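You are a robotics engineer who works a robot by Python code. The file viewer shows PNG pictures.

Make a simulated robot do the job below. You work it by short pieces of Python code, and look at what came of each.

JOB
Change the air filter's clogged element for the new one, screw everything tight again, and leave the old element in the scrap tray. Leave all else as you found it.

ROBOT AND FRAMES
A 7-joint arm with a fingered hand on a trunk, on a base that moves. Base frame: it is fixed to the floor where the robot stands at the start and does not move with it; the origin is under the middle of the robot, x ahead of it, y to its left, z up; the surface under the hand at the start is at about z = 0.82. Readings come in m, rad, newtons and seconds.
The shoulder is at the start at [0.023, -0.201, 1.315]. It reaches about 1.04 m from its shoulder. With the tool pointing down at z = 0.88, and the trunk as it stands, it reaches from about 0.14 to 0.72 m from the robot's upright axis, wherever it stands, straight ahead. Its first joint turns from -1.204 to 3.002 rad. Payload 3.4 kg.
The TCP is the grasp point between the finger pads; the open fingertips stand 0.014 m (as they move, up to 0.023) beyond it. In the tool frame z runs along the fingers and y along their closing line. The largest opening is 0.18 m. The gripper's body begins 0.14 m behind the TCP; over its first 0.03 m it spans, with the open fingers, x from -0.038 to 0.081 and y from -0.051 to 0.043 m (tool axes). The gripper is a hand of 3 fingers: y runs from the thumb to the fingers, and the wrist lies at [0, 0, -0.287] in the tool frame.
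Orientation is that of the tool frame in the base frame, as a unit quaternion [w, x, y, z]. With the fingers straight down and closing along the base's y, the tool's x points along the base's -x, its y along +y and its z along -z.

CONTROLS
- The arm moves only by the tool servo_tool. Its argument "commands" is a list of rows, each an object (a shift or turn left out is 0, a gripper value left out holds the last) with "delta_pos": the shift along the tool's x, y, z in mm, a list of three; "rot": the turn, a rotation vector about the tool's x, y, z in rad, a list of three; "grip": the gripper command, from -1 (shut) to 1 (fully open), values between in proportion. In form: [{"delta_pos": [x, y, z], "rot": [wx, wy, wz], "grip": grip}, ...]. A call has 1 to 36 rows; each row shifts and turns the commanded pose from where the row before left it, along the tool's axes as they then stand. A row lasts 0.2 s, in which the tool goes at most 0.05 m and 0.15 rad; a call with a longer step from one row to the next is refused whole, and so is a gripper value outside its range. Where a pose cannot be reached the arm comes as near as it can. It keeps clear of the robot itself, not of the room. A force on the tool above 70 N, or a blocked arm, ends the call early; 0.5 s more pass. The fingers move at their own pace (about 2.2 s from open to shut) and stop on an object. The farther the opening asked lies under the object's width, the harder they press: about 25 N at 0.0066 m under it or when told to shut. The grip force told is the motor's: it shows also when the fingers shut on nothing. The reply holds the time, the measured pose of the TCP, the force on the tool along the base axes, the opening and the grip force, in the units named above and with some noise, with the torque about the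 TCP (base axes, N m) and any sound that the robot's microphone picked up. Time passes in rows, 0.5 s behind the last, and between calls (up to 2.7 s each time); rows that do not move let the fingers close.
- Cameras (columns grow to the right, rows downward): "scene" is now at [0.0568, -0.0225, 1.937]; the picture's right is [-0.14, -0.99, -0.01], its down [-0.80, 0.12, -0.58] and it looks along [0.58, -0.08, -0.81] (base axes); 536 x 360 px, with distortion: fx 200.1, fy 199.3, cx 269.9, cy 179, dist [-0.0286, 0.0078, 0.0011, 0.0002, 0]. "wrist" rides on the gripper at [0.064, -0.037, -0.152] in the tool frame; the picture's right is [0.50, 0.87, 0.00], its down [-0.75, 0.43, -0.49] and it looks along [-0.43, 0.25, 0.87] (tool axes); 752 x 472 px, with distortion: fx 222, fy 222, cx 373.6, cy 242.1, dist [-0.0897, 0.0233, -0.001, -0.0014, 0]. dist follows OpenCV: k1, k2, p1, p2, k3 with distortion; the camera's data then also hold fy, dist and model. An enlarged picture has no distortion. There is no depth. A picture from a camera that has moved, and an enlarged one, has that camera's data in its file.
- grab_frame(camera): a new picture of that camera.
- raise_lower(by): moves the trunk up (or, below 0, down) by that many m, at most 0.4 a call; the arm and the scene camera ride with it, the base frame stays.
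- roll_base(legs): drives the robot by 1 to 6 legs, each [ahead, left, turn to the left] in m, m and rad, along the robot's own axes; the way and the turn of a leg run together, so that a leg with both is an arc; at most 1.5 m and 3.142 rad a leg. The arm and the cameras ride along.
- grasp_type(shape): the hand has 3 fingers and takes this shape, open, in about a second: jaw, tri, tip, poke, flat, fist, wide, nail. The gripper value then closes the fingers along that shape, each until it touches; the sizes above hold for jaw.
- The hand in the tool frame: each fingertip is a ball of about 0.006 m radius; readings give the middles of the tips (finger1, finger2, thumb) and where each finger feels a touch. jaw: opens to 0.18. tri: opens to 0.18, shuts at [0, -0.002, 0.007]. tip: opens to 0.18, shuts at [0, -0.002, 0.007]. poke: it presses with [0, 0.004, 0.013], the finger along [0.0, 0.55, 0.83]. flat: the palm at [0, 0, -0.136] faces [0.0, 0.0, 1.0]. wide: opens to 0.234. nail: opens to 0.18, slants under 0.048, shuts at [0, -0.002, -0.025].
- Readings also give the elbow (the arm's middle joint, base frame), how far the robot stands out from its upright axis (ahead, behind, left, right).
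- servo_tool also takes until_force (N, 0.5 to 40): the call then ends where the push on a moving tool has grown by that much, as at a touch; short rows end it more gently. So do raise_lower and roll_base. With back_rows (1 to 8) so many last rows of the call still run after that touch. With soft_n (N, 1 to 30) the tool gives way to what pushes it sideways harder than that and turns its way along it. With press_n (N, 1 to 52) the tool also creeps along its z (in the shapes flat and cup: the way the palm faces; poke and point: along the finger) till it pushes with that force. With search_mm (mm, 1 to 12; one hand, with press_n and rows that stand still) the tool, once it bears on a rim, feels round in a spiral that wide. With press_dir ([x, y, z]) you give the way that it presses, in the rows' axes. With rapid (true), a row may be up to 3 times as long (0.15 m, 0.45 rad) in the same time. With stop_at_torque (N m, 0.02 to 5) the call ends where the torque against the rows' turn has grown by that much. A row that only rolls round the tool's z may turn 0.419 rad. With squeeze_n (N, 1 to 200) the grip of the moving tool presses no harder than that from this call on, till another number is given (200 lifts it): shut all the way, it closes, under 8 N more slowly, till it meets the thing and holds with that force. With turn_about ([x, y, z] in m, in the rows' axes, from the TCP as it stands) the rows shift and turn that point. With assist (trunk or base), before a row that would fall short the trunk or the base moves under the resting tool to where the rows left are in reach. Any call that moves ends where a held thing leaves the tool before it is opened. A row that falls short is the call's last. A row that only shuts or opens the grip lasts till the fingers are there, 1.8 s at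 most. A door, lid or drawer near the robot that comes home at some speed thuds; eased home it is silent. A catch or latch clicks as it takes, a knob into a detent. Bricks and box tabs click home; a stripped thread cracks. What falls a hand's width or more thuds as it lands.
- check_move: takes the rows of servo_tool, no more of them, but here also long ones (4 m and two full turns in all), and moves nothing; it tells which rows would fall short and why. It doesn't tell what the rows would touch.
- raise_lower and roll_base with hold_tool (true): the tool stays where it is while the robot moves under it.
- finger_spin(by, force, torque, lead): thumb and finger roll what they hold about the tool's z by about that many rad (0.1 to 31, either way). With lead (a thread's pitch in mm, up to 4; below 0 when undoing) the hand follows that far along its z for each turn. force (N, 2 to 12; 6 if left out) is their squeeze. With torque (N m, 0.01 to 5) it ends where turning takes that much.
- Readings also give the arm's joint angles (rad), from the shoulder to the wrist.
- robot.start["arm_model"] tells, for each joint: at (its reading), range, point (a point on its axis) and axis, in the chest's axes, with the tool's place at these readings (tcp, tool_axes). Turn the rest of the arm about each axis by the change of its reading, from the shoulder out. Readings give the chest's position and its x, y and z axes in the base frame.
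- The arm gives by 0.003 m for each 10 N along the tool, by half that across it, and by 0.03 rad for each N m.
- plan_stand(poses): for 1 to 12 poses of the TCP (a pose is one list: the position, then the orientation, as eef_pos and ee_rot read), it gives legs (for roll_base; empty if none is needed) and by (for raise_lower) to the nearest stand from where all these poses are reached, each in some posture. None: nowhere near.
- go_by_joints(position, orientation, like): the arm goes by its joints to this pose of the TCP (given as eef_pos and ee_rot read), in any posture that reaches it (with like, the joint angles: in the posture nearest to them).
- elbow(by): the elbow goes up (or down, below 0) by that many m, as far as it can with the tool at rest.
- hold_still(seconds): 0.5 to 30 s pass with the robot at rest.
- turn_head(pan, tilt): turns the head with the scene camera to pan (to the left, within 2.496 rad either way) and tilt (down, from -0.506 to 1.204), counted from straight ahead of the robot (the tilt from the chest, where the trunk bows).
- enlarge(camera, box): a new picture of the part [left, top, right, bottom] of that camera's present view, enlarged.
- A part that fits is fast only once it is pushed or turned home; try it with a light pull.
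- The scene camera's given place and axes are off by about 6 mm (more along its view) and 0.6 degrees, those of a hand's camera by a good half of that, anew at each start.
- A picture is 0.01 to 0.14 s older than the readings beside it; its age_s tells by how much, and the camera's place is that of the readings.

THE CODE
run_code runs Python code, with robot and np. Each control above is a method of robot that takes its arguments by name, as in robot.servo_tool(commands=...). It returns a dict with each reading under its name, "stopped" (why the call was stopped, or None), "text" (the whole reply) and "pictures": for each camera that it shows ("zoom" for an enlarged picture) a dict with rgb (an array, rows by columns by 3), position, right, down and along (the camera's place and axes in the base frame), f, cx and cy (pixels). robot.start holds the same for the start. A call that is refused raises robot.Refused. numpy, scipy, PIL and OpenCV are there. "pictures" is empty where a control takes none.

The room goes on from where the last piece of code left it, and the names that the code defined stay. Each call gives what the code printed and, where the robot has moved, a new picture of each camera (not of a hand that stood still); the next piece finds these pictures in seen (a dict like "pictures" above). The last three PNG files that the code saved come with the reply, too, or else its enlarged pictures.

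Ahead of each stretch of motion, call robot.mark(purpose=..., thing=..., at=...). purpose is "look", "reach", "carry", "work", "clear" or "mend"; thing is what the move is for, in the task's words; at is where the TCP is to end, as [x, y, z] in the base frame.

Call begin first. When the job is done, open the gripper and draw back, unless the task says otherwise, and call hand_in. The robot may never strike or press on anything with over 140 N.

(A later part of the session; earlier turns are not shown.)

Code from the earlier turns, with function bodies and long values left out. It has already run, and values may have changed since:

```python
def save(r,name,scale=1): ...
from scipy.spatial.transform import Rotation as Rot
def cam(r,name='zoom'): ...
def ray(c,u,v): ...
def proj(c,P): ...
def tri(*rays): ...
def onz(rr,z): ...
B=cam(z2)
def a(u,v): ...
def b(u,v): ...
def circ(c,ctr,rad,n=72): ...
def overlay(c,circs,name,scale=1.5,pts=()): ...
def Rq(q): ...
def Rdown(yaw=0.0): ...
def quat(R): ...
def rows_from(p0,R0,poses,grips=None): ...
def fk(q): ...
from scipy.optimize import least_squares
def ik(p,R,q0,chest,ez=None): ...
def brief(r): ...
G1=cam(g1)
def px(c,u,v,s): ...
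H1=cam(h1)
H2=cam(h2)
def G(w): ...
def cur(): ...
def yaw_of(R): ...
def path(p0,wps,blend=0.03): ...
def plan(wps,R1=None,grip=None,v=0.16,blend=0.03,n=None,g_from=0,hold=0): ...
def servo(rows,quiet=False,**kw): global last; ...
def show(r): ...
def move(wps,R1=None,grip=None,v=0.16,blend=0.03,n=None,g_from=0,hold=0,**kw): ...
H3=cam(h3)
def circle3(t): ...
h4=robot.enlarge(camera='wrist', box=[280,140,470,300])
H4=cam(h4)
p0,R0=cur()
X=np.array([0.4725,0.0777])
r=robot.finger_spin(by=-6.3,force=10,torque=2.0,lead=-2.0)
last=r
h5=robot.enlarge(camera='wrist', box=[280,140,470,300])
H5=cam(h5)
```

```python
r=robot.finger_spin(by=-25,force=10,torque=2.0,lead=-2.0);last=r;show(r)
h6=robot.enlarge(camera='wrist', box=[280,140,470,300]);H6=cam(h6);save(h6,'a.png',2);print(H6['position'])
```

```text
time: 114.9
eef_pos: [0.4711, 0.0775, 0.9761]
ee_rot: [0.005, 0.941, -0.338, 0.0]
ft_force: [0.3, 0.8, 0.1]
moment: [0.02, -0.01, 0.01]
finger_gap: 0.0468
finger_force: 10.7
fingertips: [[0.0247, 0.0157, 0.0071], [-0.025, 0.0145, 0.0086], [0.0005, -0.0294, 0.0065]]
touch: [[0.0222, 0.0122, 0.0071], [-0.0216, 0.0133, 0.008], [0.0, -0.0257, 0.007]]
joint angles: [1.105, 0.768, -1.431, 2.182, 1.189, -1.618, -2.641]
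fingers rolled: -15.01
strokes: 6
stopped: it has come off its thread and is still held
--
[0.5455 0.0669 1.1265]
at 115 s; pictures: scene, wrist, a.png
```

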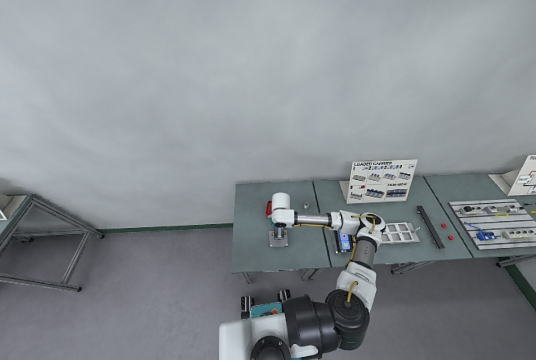

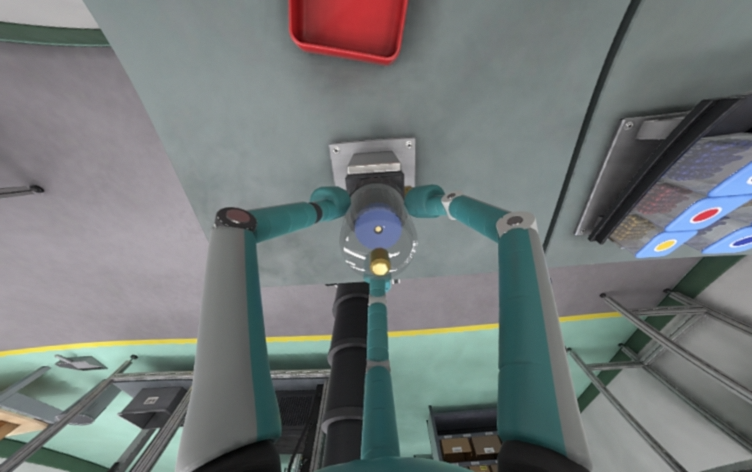

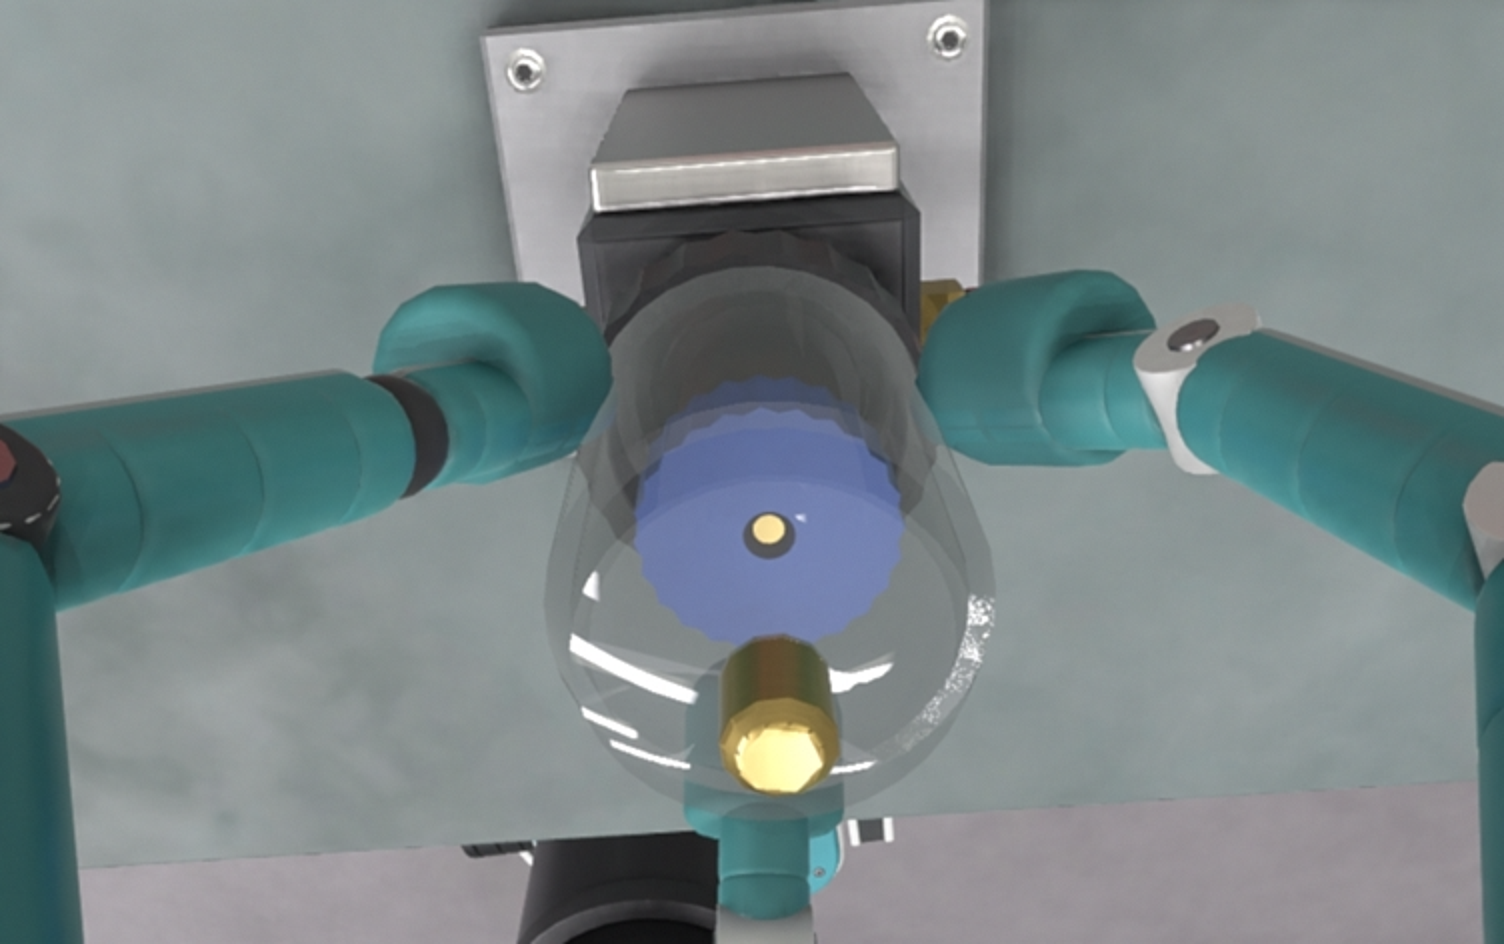

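```python
BOWL=np.array([0.40,-0.09])
p0,R0=cur()
robot.mark(purpose='carry',thing='filter bowl',at=[*BOWL,0.864])
r=move([[0.4718,0.0777,1.048]],Rdown(1.75),grip=-1,v=0.1,n=8)
h7=robot.enlarge(camera='wrist', box=[280,140,470,300]);H7=cam(h7);save(h7,'a.png',2);print(H7['position'])
s7=robot.enlarge(camera='scene', box=[255,205,305,255]);save(s7,'b.png',2)
```

```text
time: 116.8
eef_pos: [0.4721, 0.0781, 1.0473]
ee_rot: [0.0, 0.77, -0.639, -0.001]
ft_force: [0.2, 0.1, -1.2]
moment: [-0.01, -0.02, -0.02]
finger_gap: 0.0471
finger_force: 25.0
fingertips: [[0.0264, 0.0145, 0.0071], [-0.0245, 0.0142, 0.0069], [-0.0006, -0.0275, 0.0044]]
touch: [[0.0226, 0.0137, 0.0062], [-0.0229, 0.0143, 0.0073], [0.0003, -0.0244, 0.0061]]
joint angles: [1.155, 0.771, -1.281, 2.241, 1.332, -1.747, -1.923]
joints allow a turn about the tool's z of: [4.887, -1.047]
--
[0.5211 0.0202 1.1982]
at 117 s; pictures: scene, wrist, a.png, b.png
```

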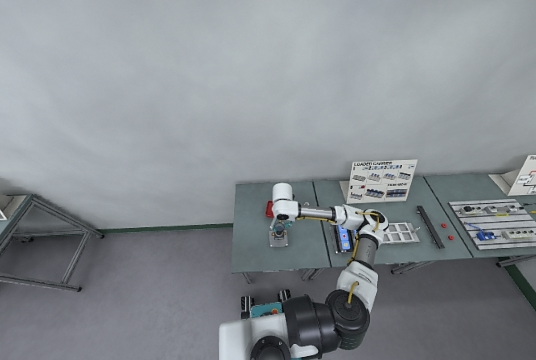

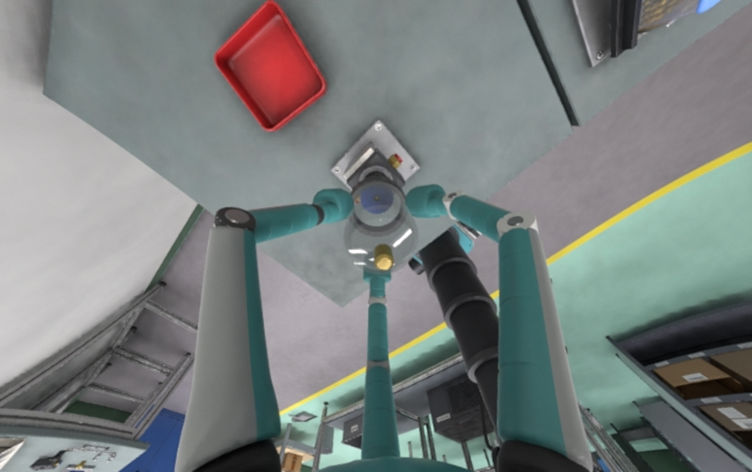

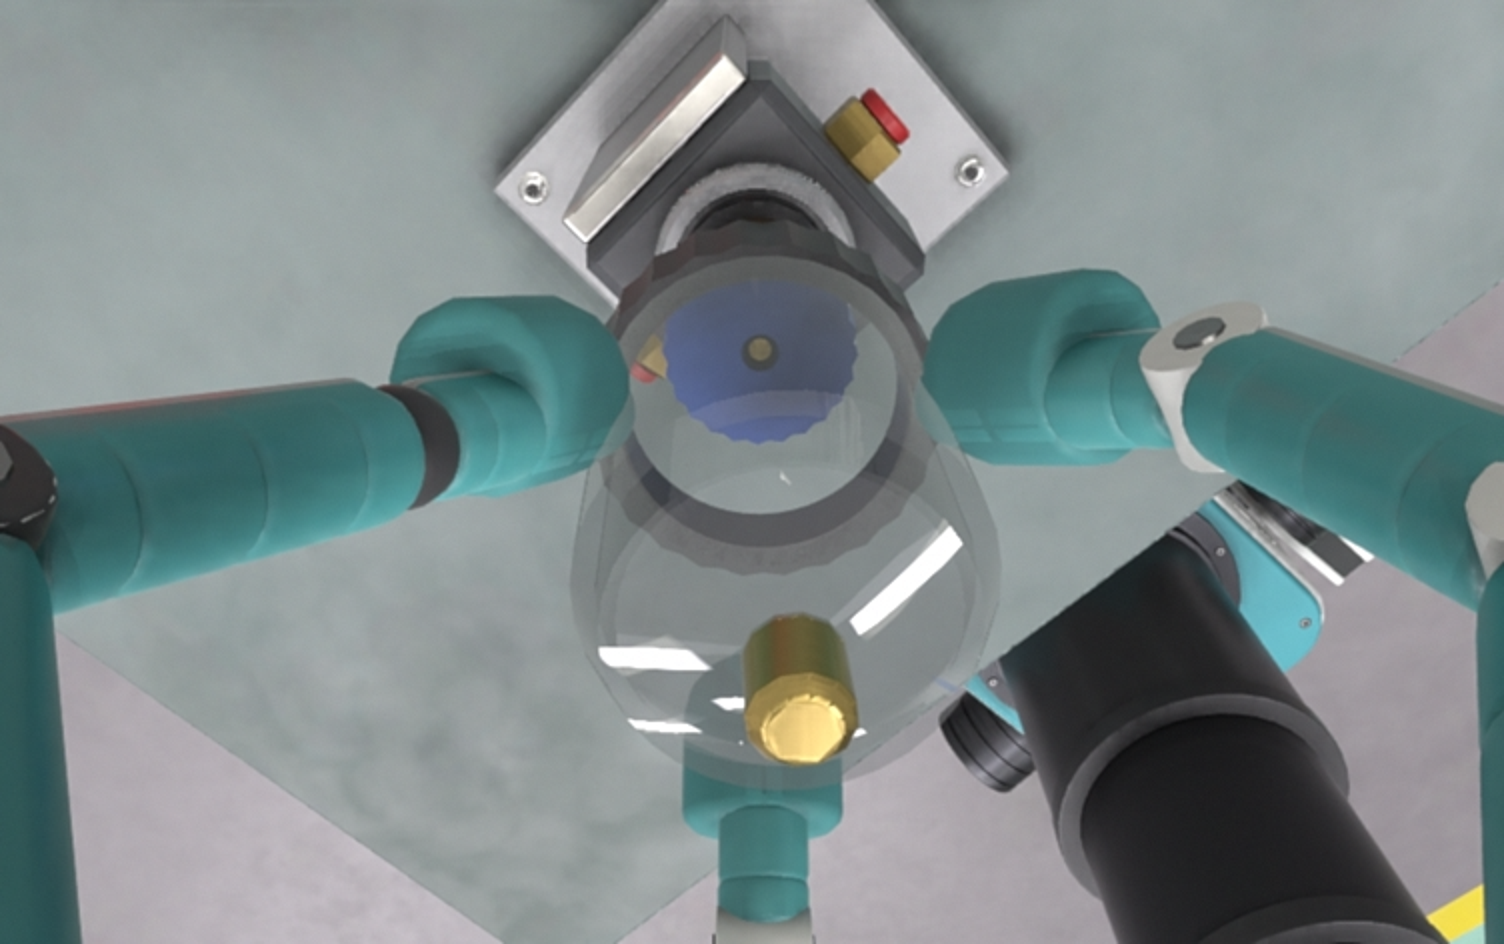

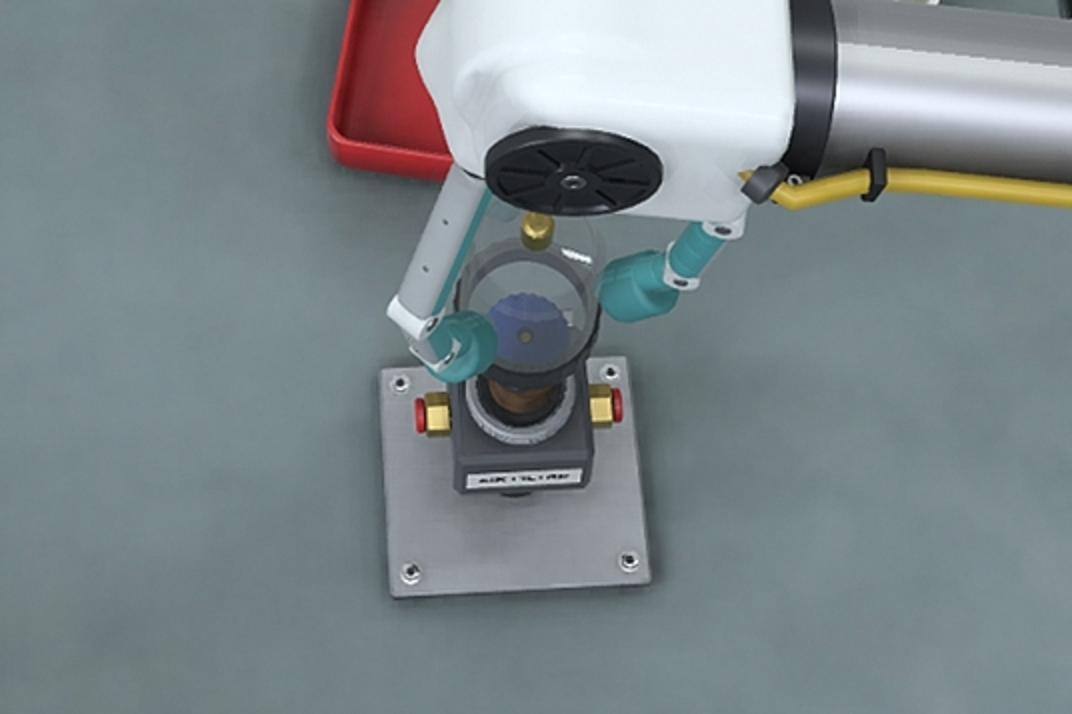

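```python
r=move([[0.41,-0.07,1.045],[*BOWL,0.97],[*BOWL,0.882]],Rdown(0),v=0.16,blend=0.05)
r=servo([{'delta_pos':[0,0,3]}]*10,until_force=3)
h8=robot.enlarge(camera='wrist', box=[280,140,470,300]);H8=cam(h8);save(h8,'a.png',2);print(H8['position'])
```

```text
time: 121.2
eef_pos: [0.3999, -0.0907, 0.8834]
ee_rot: [-0.001, -0.001, 1.0, -0.001]
ft_force: [-0.4, -0.4, -0.6]
moment: [0.0, 0.01, 0.04]
finger_gap: 0.0475
finger_force: 24.7
fingertips: [[0.026, 0.0157, 0.0064], [-0.0242, 0.0159, 0.0073], [0.0006, -0.0258, 0.0053]]
touch: [[0.0226, 0.0141, 0.0075], [-0.0213, 0.0147, 0.0072], [-0.0008, -0.0227, 0.0058]]
joint angles: [0.693, 1.182, -1.302, 2.251, 0.965, -1.356, -0.48]
joints allow a turn about the tool's z of: [4.014, -2.618]
--
time: 123.0
eef_pos: [0.4019, -0.0911, 0.8711]
ee_rot: [-0.001, -0.001, 1.0, -0.001]
ft_force: [0.6, 0.4, -0.7]
moment: [0.06, 0.01, 0.03]
finger_gap: 0.0467
finger_force: 25.3
fingertips: [[0.0252, 0.0162, 0.0072], [-0.0242, 0.0159, 0.0073], [0.0003, -0.0269, 0.0058]]
touch: [[0.0226, 0.0152, 0.0074], [-0.0222, 0.0157, 0.0073], [0.001, -0.0235, 0.0066]]
joint angles: [0.677, 1.169, -1.309, 2.227, 0.946, -1.337, -0.487]
joints allow a turn about the tool's z of: [4.189, -2.618]
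stopped in row 6: the force on the tool changed by as much as was asked; the commanded pose now lies on the row's line, as far along as the tool got
--
[ 0.3356 -0.1275  1.0228]
at 123 s; pictures: scene, wrist, a.png
```

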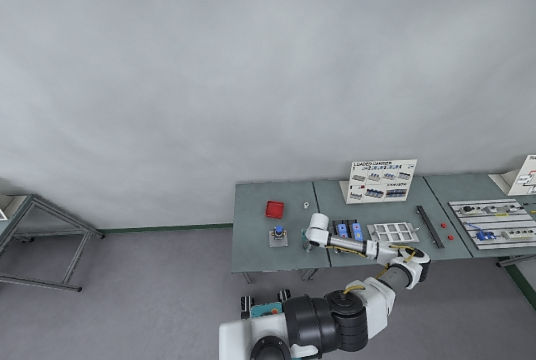

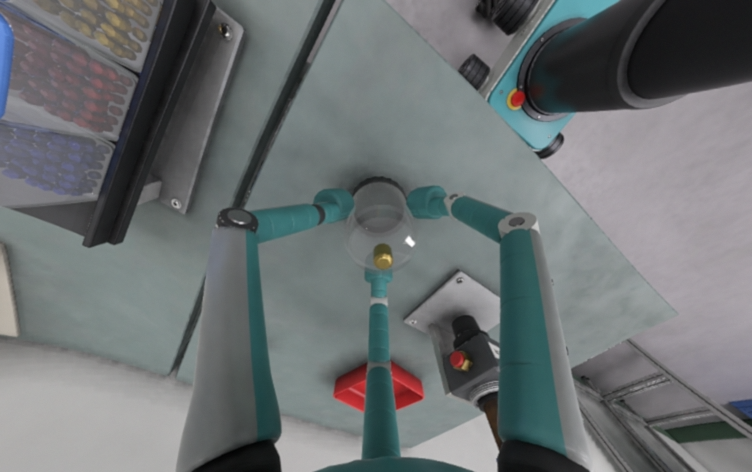

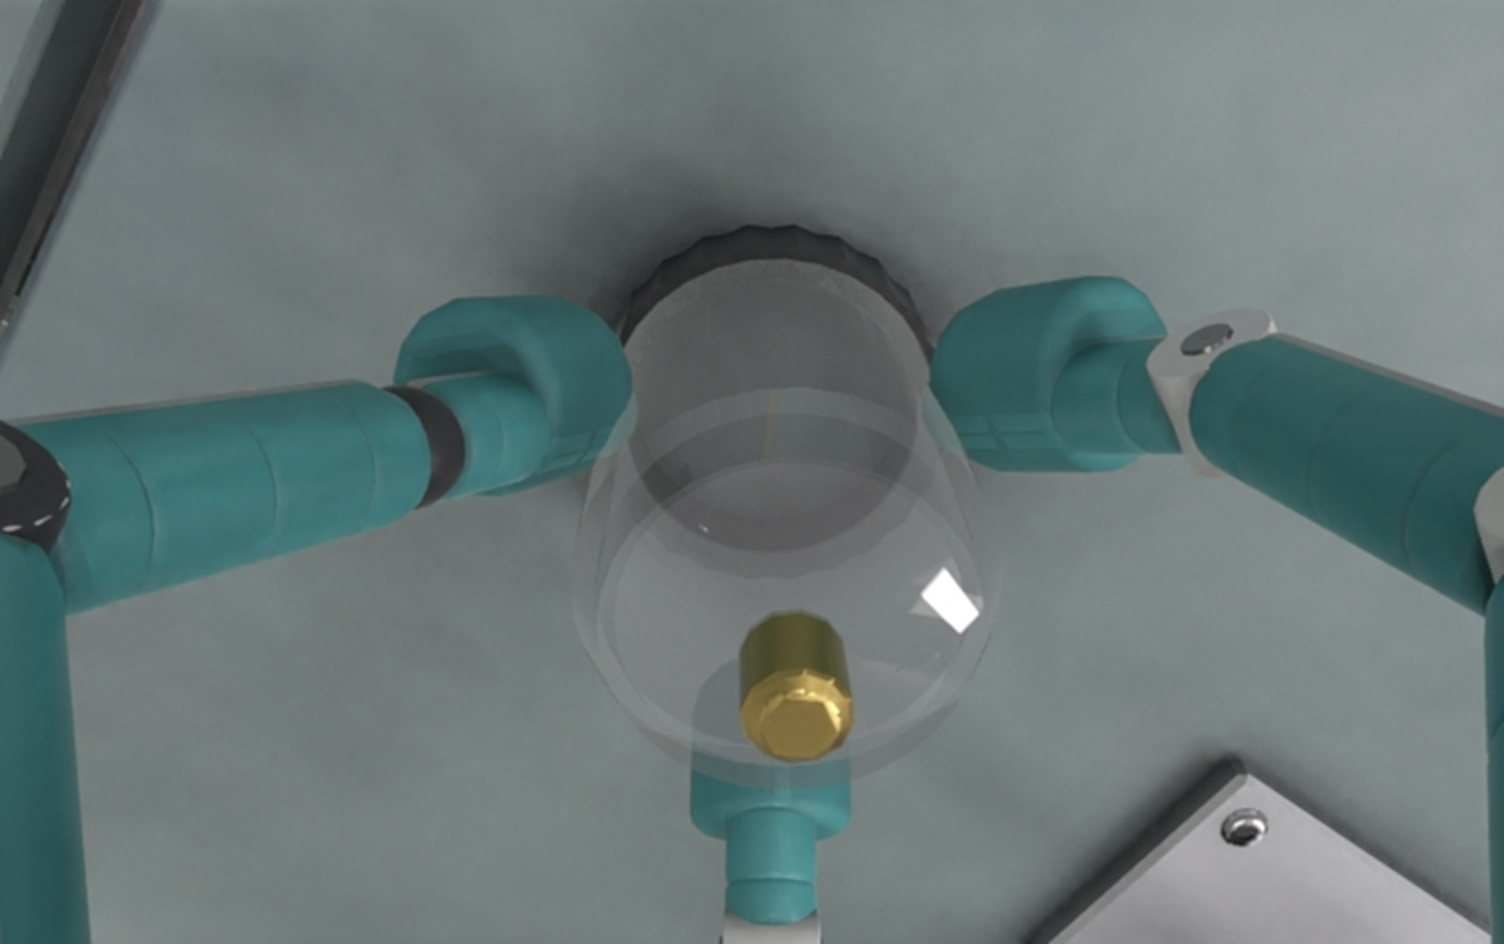

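```python
obs=[(B,1.5,dict(nut=(656,541),NL=(371,87),NR=(266,7))),
(G1,2,dict(nut=(815,665),brass=(922,797),NR=(520,97),NL=(756,283),FR=(299,330))),
(H2,2,dict(nut=(789,724),brass=(815,820),NR=(661,172),NL=(1015,451),FR=(436,517))),
(H3,2,dict(nut=(762,567),brass=(768,738),NL=(1026,223))),
(H4,2,dict(nut=(766,571),brass=(773,742),NL=(1028,223))),
(H5,2,dict(nut=(763,566),NL=(1023,229))),
(H6,2,dict(nut=(769,536),FL=(524,71),FR=(949,38))),
(H7,2,dict(nut=(760,351),FL=(534,188),NR=(971,172))),
(H8,2,dict(NR=(1244,829)))]
names=['nut','brass','NL','NR','FR','FL']
P0=np.array([[.472,.078,.98],[.472,.078,1.016],[.435,.125,.831],[.427,.035,.831],[.517,.027,.831],[.525,.117,.831]])
W0=robot.start['pictures']['wrist']
def Rc(c): return np.array([c['right'],c['down'],c['along']]).T
Rtc=Rq(robot.start['ee_rot']).as_matrix().T@Rc(W0)   # camera axes in tool
ttc=np.array([0.064,-0.037,-0.152])
print(Rtc)
def corr(c,x,n=np.zeros(6)):
    R=Rc(c)@Rot.from_rotvec(x[3:6]).as_matrix();R=Rot.from_rotvec(n[3:]).as_matrix()@R
    d=dict(c);d['position']=np.array(c['position'])+Rc(c)@x[:3]+n[:3];d['right'],d['down'],d['along']=R.T
    return d
def toolcam(c):
    d=dict(c);d['position']=ttc;d['right'],d['down'],d['along']=Rtc.T;return d
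def res(x):
    P=x[6:24].reshape(6,3);N=x[24:].reshape(-1,6);e=[*(x[:3]/0.003),*(x[3:6]/0.005)]
    for (c,s,o),n in zip(obs,N):
        cc=corr(c,x,n);e+=[*(n[:3]/0.0007),*(n[3:]/0.001)]
        for k,uv in o.items(): e+=list(((proj(cc,P[names.index(k)])+.5)*s-.5-uv)/1.5)
    tc=corr(toolcam(H3),x)
    e+=list(((proj(tc,[0.0378,0.022,0.007])+.5)*2-.5-(1068,350))/8)+list(((proj(tc,[0,-0.0435,0.0065])+.5)*2-.5-(460,345))/8)
    e+=list((P[0,:2]-P[1,:2])/0.0002)+list((P[2:,2]-P[2:,2].mean())/0.0002)
    return e
s_=least_squares(res,np.r_[np.zeros(6),P0.ravel(),np.zeros(6*len(obs))],x_scale=0.001)
CX=s_.x[:6];print(CX,s_.cost);print(s_.x[6:24].reshape(6,3));print(s_.x[24:].reshape(-1,6)*1000)
print(np.sqrt(np.diag(np.linalg.inv(s_.jac.T@s_.jac)))[:9])
```

```text
[[ 0.4978 -0.7544 -0.4277]
 [ 0.8673  0.4324  0.2467]
 [-0.0012 -0.4938  0.8696]]
[-0.0036  0.0002  0.0047  0.0036  0.0049 -0.0044] 12.870093565087082
[[0.4717 0.077  0.9766]
 [0.4717 0.077  1.0121]
 [0.4349 0.1262 0.8256]
 [0.4269 0.0347 0.8255]
 [0.5086 0.0276 0.8256]
 [0.5168 0.1191 0.8256]]
[[-0.4395  0.0476 -0.2263 -0.3965  0.1555  0.5857]
 [ 0.3023  0.4414 -0.0275  0.3462 -0.5285 -0.1748]
 [-0.647  -0.3304 -0.0964 -0.3792  0.6917  0.0514]
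 [-0.5672 -0.6201 -0.3837  0.0017  0.3808  0.0095]
 [ 0.4951  0.1945  0.4394  0.0811 -0.1684 -0.0388]
 [ 0.8266  0.4114  0.417   0.4382 -0.3305 -0.1029]
 [ 0.0882 -0.2878 -0.2216 -0.2829  0.0487  0.0149]
 [-0.2992  0.6915  0.4579  0.3     0.0781  0.0346]
 [ 0.2409 -0.548  -0.3589 -0.3363 -0.0311 -0.1782]]
[0.0004 0.0008 0.0016 0.0013 0.0015 0.0016 0.0004 0.0004 0.0017]
at 123 s; pictures: none, as the robot has not moved
```

```python
X=np.array([0.4717,0.077])
robot.mark(purpose='clear',thing='filter bowl',at=[*BOWL,0.96])
r=servo([{'grip':G(0.068)}],quiet=True)
h9=robot.enlarge(camera='wrist', box=[280,140,470,300]);H9=cam(h9);save(h9,'a.png',1);print(H9['position'],last['eef_pos'])
robot.mark(purpose='reach',thing='blue retaining nut',at=[*X,0.980])
p0,_=cur()
r=move([[p0[0],p0[1],0.99],[0.44,0.0,1.03],[*X,1.03],[*X,0.980]],Rdown(0),grip=G(0.056),g_from=0.5,v=0.16,blend=0.04)
ZB=[300,160,450,270]
j1=robot.enlarge(camera='wrist', box=ZB);J1=cam(j1);print(J1['position'])
def tcp_from(c):
    Rt=Rc(c)@Rtc.T; return np.array(c['position'])-Rt@ttc, Rot.from_matrix(Rt)
print(tcp_from(J1)[0])
tc=corr(toolcam(J1),CX)
overlay(tc,[([0,0,0.002],0.017,(255,0,0))],'b.png',2,pts=[(t,(255,0,0)) for t in last['fingertips']]+[([0,0,z],(0,255,0)) for z in (-0.003,0.002,0.007)])
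```

```text
[ 0.3356 -0.1273  1.0232] [0.402, -0.0911, 0.8715]
time: 128.0
eef_pos: [0.4715, 0.0762, 0.9809]
ee_rot: [0.0, 0.003, 1.0, 0.0]
ft_force: [0.3, 0.1, -0.5]
moment: [0.01, -0.04, 0.0]
finger_gap: 0.0564
finger_force: 0.1
fingertips: [[0.0283, 0.0165, 0.007], [-0.0287, 0.0168, 0.0065], [0.0007, -0.034, 0.0073]]
joint angles: [0.962, 0.747, -1.264, 2.189, 1.134, -1.717, -0.225]
joints allow a turn about the tool's z of: [3.316, -2.793]
--
[0.4068 0.04   1.132 ]
[0.471  0.0767 0.98  ]
at 128 s; pictures: scene, wrist, a.png, b.png
```

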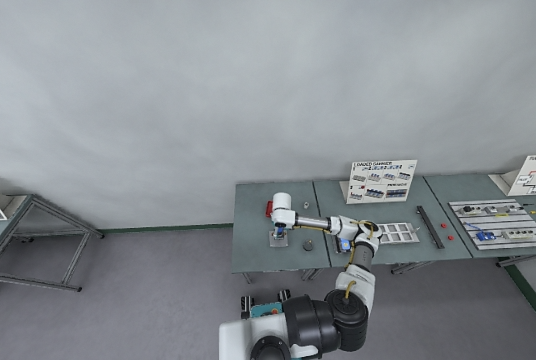

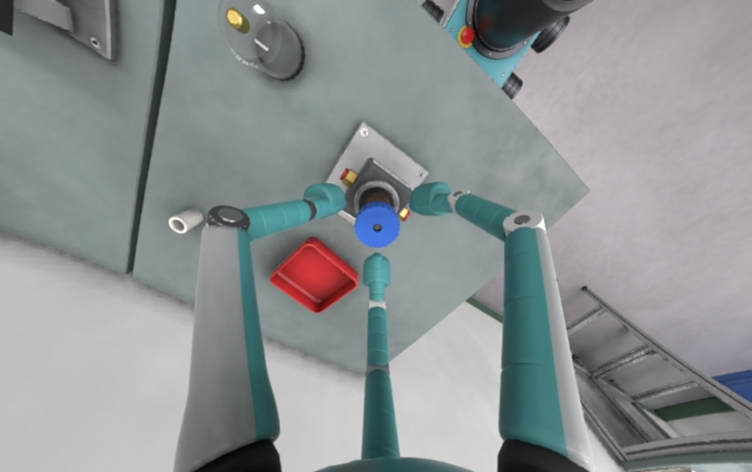

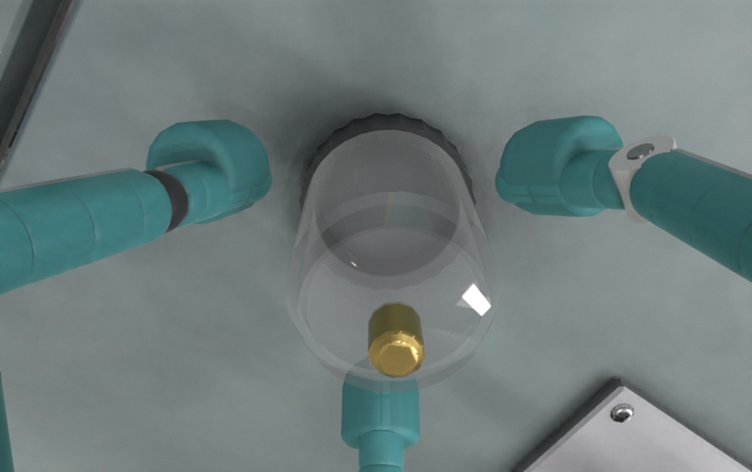

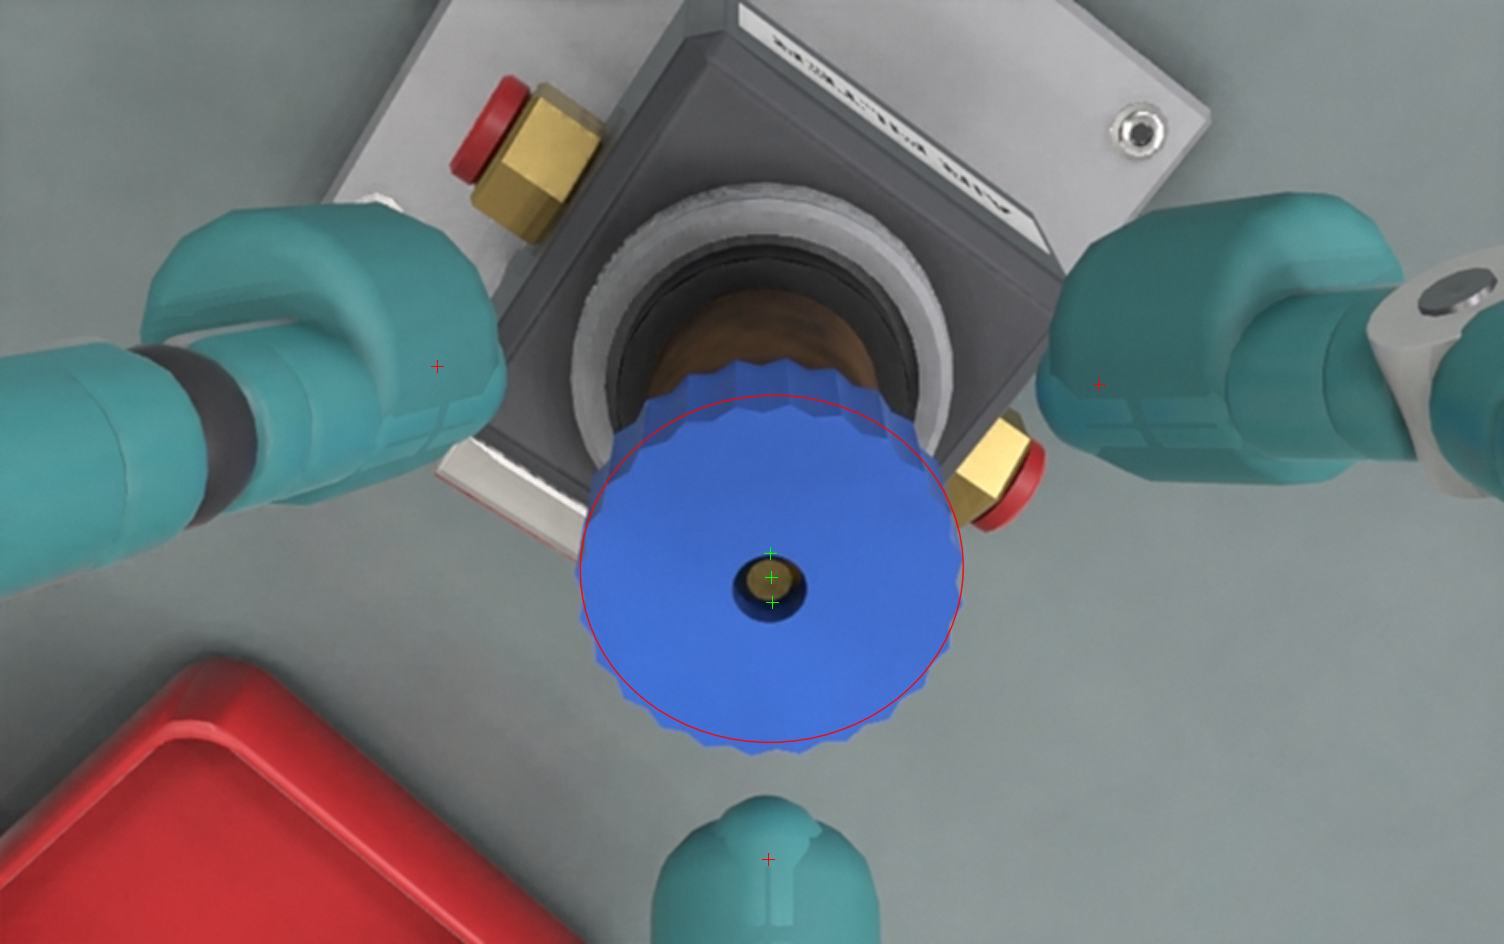

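```python
robot.mark(purpose='work',thing='unscrew the retaining nut',at=[*X,0.985])
r=robot.finger_spin(by=-12.6,force=8,torque=1.0,lead=-1.0);last=r;show(r)
def look(name='a.png',circs=(),box=None,pts=()):
    c=cam(robot.enlarge(camera='wrist', box=box or ZB));print('tcp by cam',tcp_from(c)[0])
    tc=corr(toolcam(c),CX)
    overlay(tc,circs,name,2,pts=[(t,(255,0,0)) for t in last['fingertips']]+[([0,0,z],(0,255,0)) for z in (-0.003,0.002,0.007)]+list(pts))
    return c
J2=look()
```

```text
time: 191.2
eef_pos: [0.4716, 0.077, 0.9818]
ee_rot: [0.005, -0.011, 1.0, -0.002]
ft_force: [0.0, 0.1, 0.8]
mean force: [0.69, -0.11, 0.23]
moment: [-0.03, -0.01, 0.01]
finger_gap: 0.0431
finger_force: 0.0
fingertips: [[0.0229, 0.0142, 0.0068], [-0.0244, 0.0141, 0.0072], [-0.0003, -0.027, 0.0071]]
joint angles: [0.869, 0.712, -1.161, 2.192, 1.08, -1.794, -0.281]
fingers rolled: -12.601
strokes: 6
--
tcp by cam [0.4719 0.0776 0.981 ]
at 191 s; pictures: scene, wrist, a.png
```

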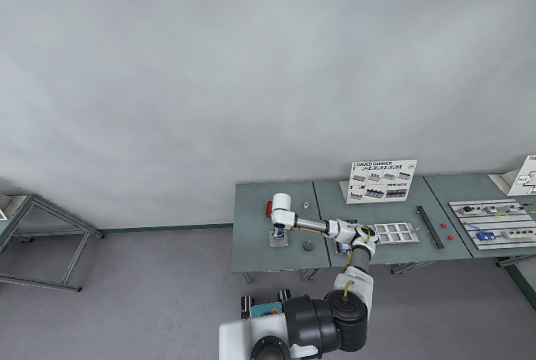

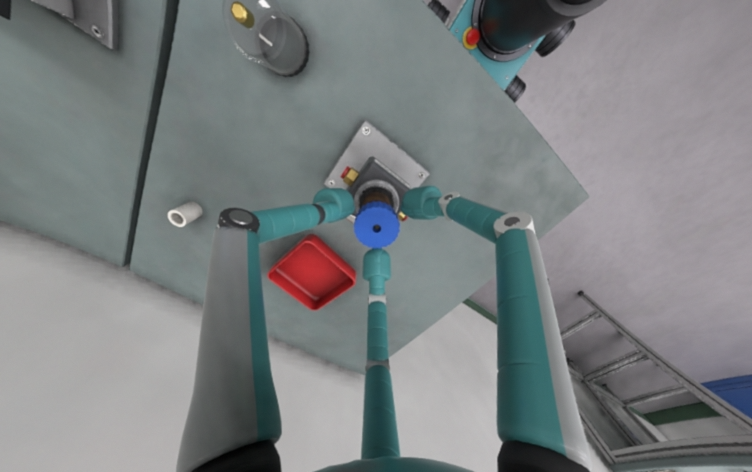

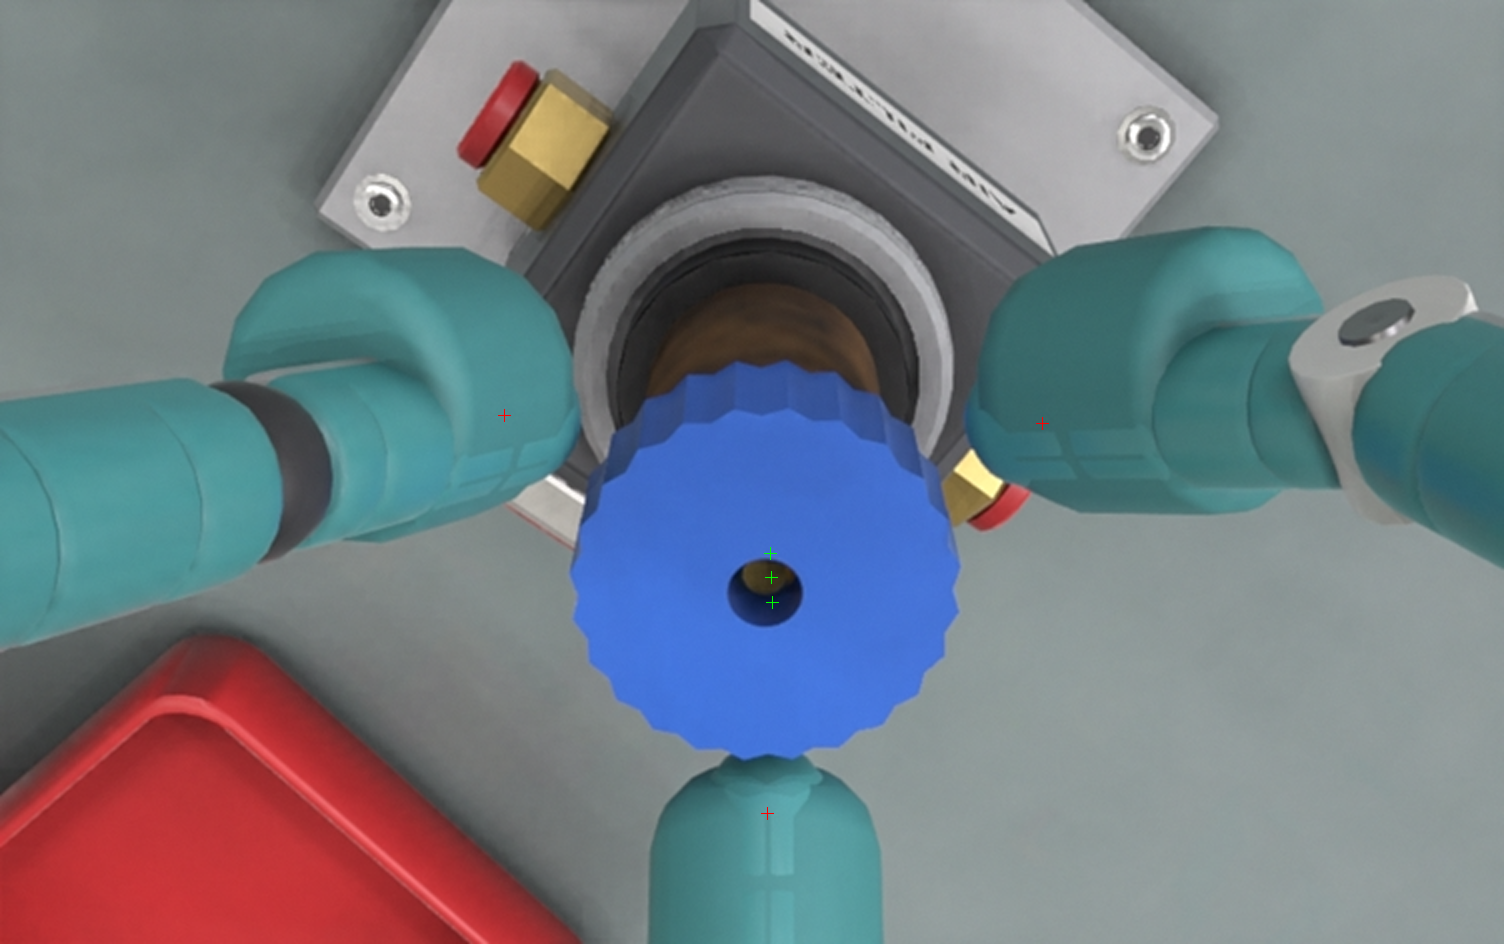

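```python
r=robot.finger_spin(by=-31,force=8,torque=1.0,lead=-1.2);last=r;show(r)
J3=look()
```

```text
time: 253.7
eef_pos: [0.4718, 0.0774, 0.9888]
ee_rot: [-0.002, 0.943, -0.332, 0.003]
ft_force: [0.1, 1.2, -0.3]
moment: [-0.04, 0.0, 0.01]
finger_gap: 0.0319
finger_force: 5.4
fingertips: [[0.0193, 0.0111, 0.0071], [-0.0174, 0.0106, 0.0066], [0.0007, -0.0209, 0.007]]
touch: [[0.0149, 0.0088, 0.0066], [-0.0145, 0.0094, 0.0066], [0.0003, -0.0169, 0.0073]]
joint angles: [1.1, 0.777, -1.401, 2.203, 1.194, -1.632, -2.653]
fingers rolled: -15.01
strokes: 6
stopped: it has come off its thread and is still held
--
tcp by cam [0.4722 0.0777 0.9878]
at 254 s; pictures: scene, wrist, a.png
```

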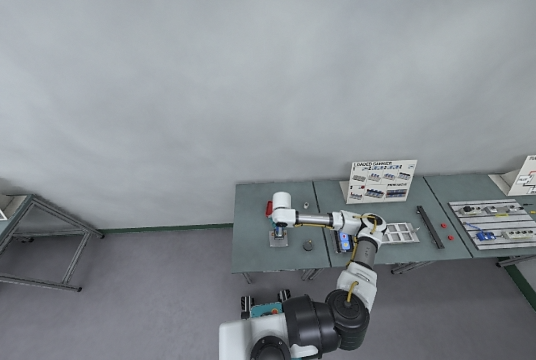

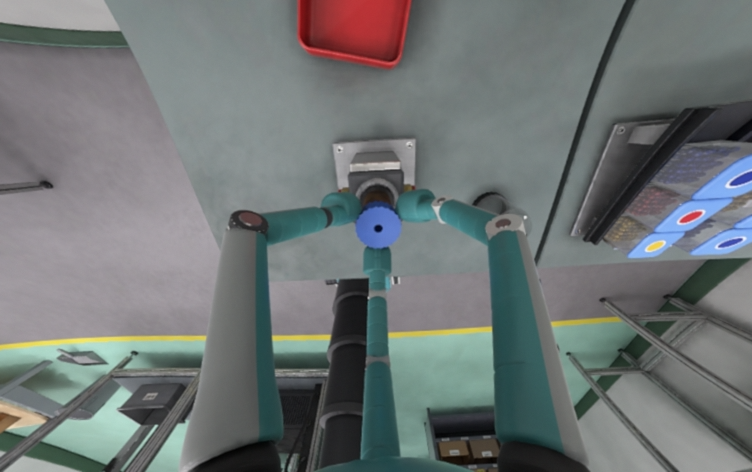

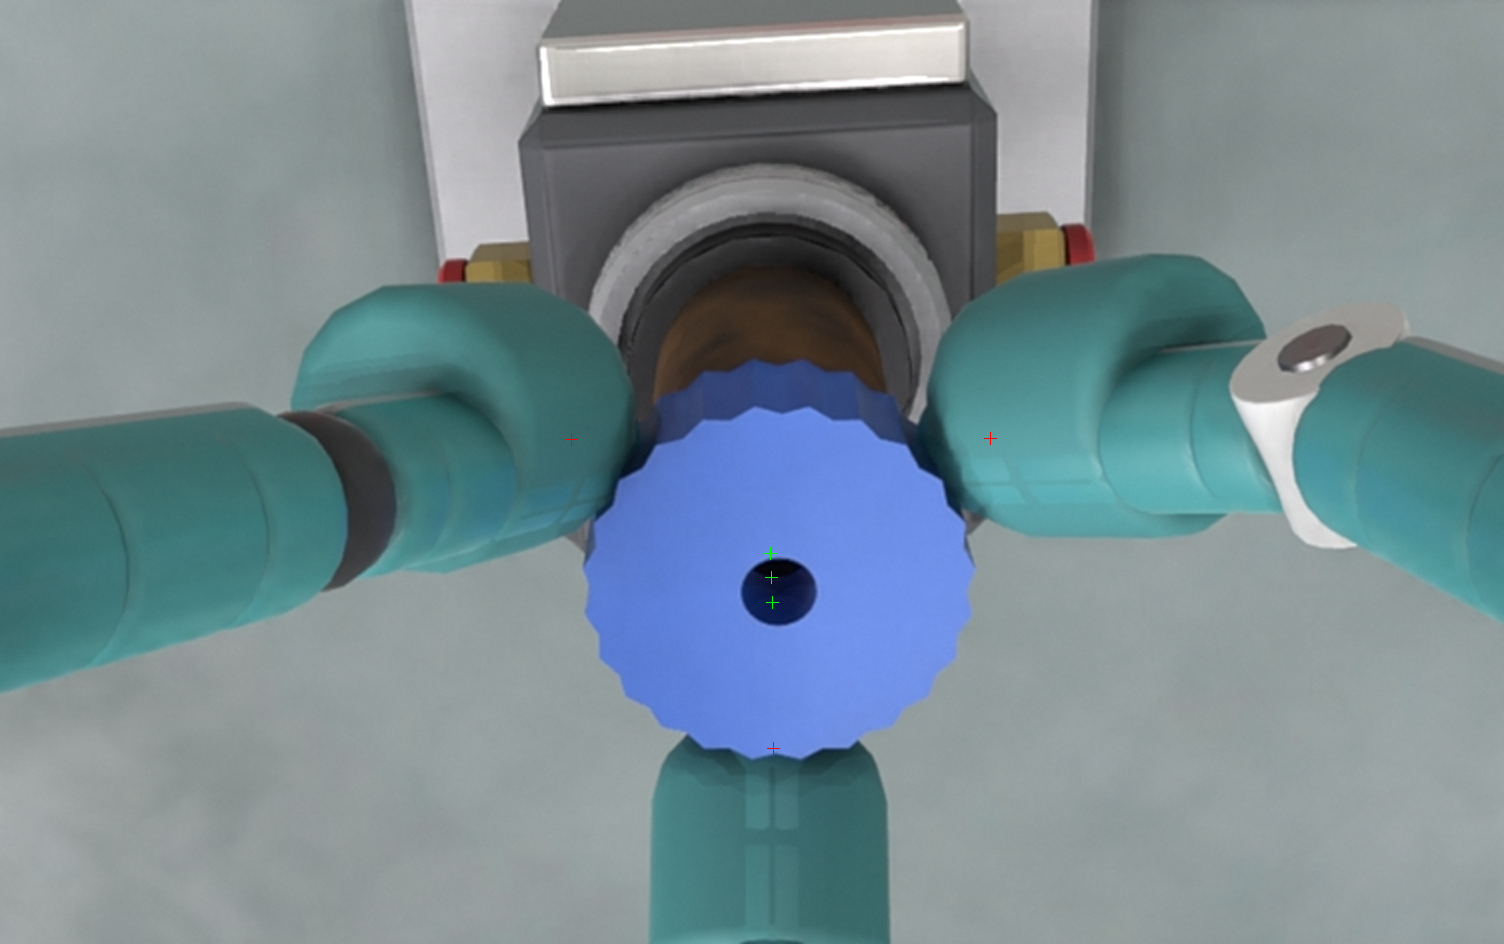

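```python
NUT=np.array([0.53,-0.07])
robot.mark(purpose='carry',thing='blue retaining nut',at=[*NUT,0.836])
p0,_=cur()
r=move([[*X,1.025],[0.52,-0.055,1.0],[*NUT,0.92],[*NUT,0.848]],Rdown(0),v=0.14,blend=0.02)
r=servo([{'delta_pos':[0,0,2.5]}]*10,until_force=2.5)
J4=look()
```

```text
time: 259.5
eef_pos: [0.5306, -0.0697, 0.8478]
ee_rot: [0.0, -0.002, 1.0, 0.0]
ft_force: [0.5, -0.2, -0.2]
moment: [0.0, 0.02, -0.02]
finger_gap: 0.0319
finger_force: 17.6
fingertips: [[0.0184, 0.0103, 0.0073], [-0.0183, 0.011, 0.0058], [-0.0002, -0.0194, 0.0059]]
touch: [[0.0145, 0.0111, 0.0064], [-0.0154, 0.0108, 0.0063], [0.0003, -0.016, 0.0056]]
joint angles: [0.766, 0.869, -1.211, 1.81, 1.016, -1.417, -0.682]
joints allow a turn about the tool's z of: [5.061, -2.443]
--
time: 261.7
eef_pos: [0.5317, -0.0712, 0.8333]
ee_rot: [0.0, -0.002, 1.0, 0.0]
ft_force: [0.2, -0.4, 0.7]
moment: [0.0, 0.04, 0.02]
finger_gap: 0.0317
finger_force: 22.6
fingertips: [[0.0173, 0.0129, 0.0071], [-0.0183, 0.011, 0.0058], [-0.0002, -0.0194, 0.0059]]
touch: [[0.0142, 0.0098, 0.0071], [-0.0147, 0.0101, 0.0057], [0.0007, -0.016, 0.0061]]
joint angles: [0.752, 0.855, -1.22, 1.78, 1.0, -1.395, -0.693]
joints allow a turn about the tool's z of: [5.061, -2.443]
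stopped in row 8: the force on the tool changed by as much as was asked; the commanded pose now lies on the row's line, as far along as the tool got
--
tcp by cam [ 0.5298 -0.0702  0.8332]
at 262 s; pictures: scene, wrist, a.png
```

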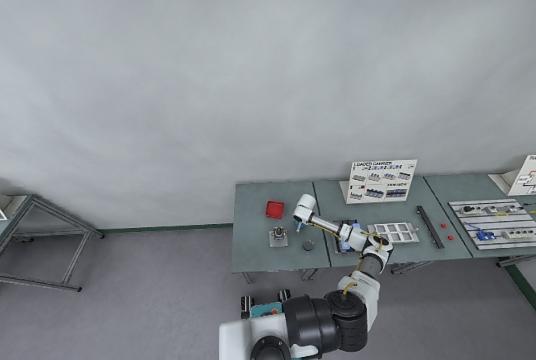

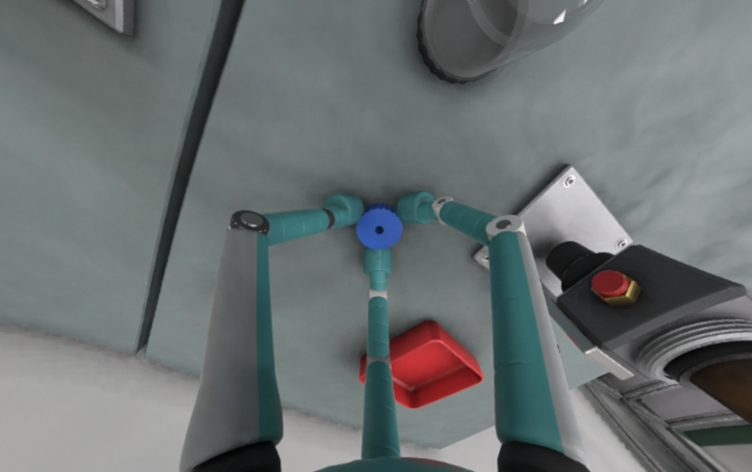

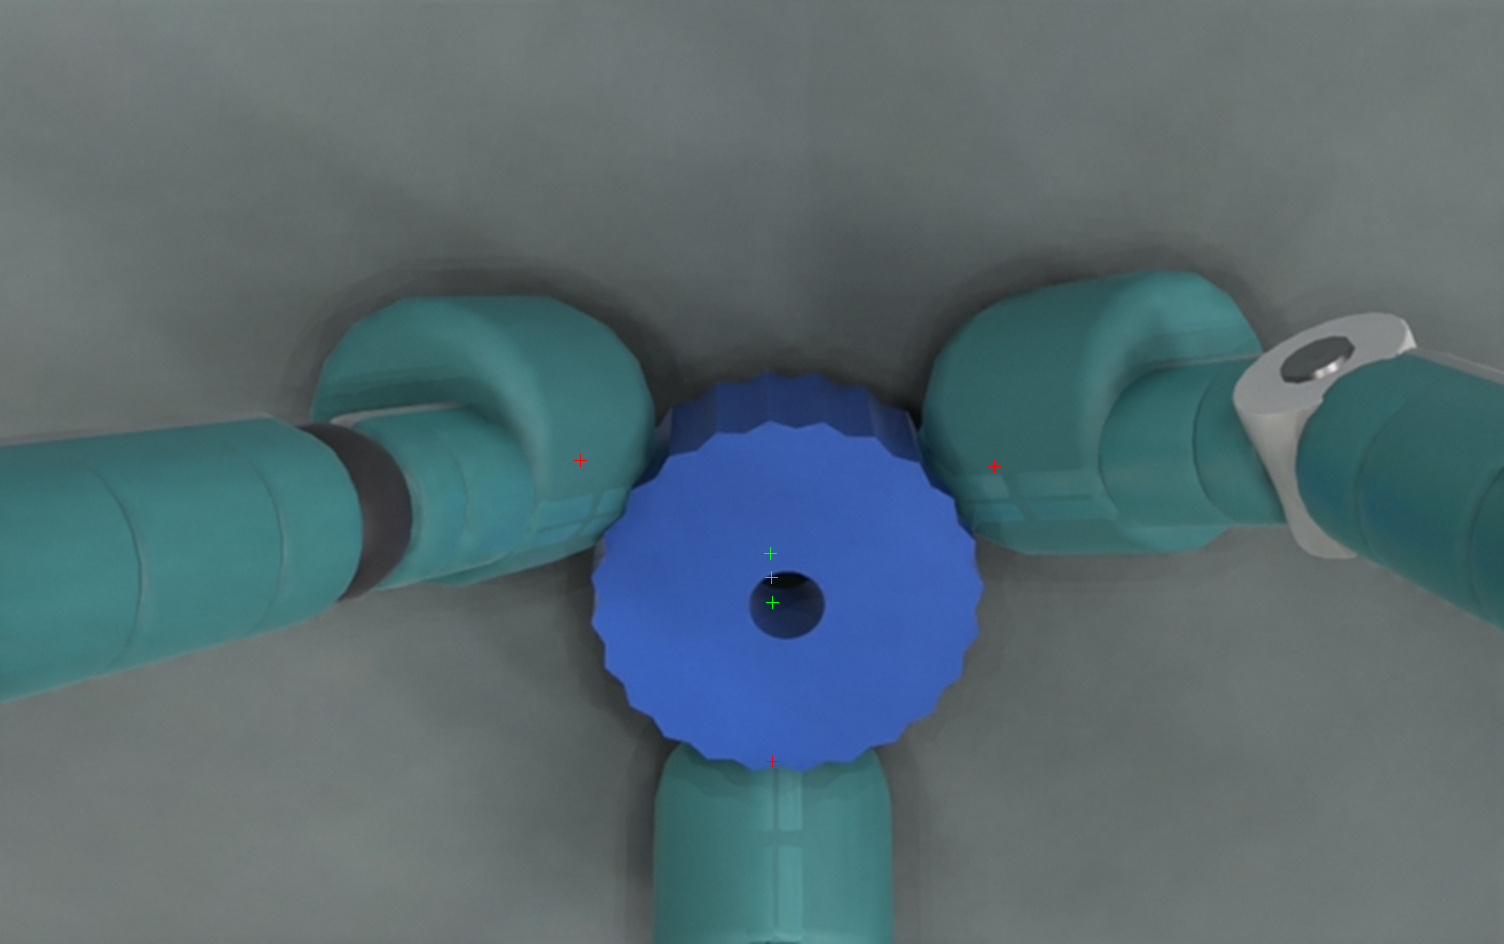

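```python
robot.mark(purpose='clear',thing='blue retaining nut',at=[*NUT,0.90])
r=servo([{'delta_pos':[0,0,-0.5],'grip':G(0.048)},{}],quiet=True)
J5=look('b.png')
robot.mark(purpose='reach',thing='old clogged element',at=[*X,0.963])
p0,_=cur()
r=move([[p0[0],p0[1],0.94],[0.505,-0.01,1.02],[*X,1.02],[*X,0.963]],Rdown(0),v=0.16,blend=0.04)
J6=look('a.png')
```

```text
tcp by cam [ 0.5308 -0.0702  0.835 ]
time: 266.6
eef_pos: [0.472, 0.077, 0.9617]
ee_rot: [0.0, -0.002, 1.0, 0.0]
ft_force: [0.8, 0.4, 0.0]
moment: [0.02, 0.02, -0.01]
finger_gap: 0.0482
finger_force: 0.0
fingertips: [[0.0269, 0.0152, 0.0072], [-0.0258, 0.0159, 0.0082], [-0.0002, -0.0302, 0.0068]]
joint angles: [0.939, 0.744, -1.281, 2.169, 1.101, -1.693, -0.246]
joints allow a turn about the tool's z of: [3.316, -2.793]
--
tcp by cam [0.4711 0.077  0.9641]
at 267 s; pictures: scene, wrist, b.png, a.png
```

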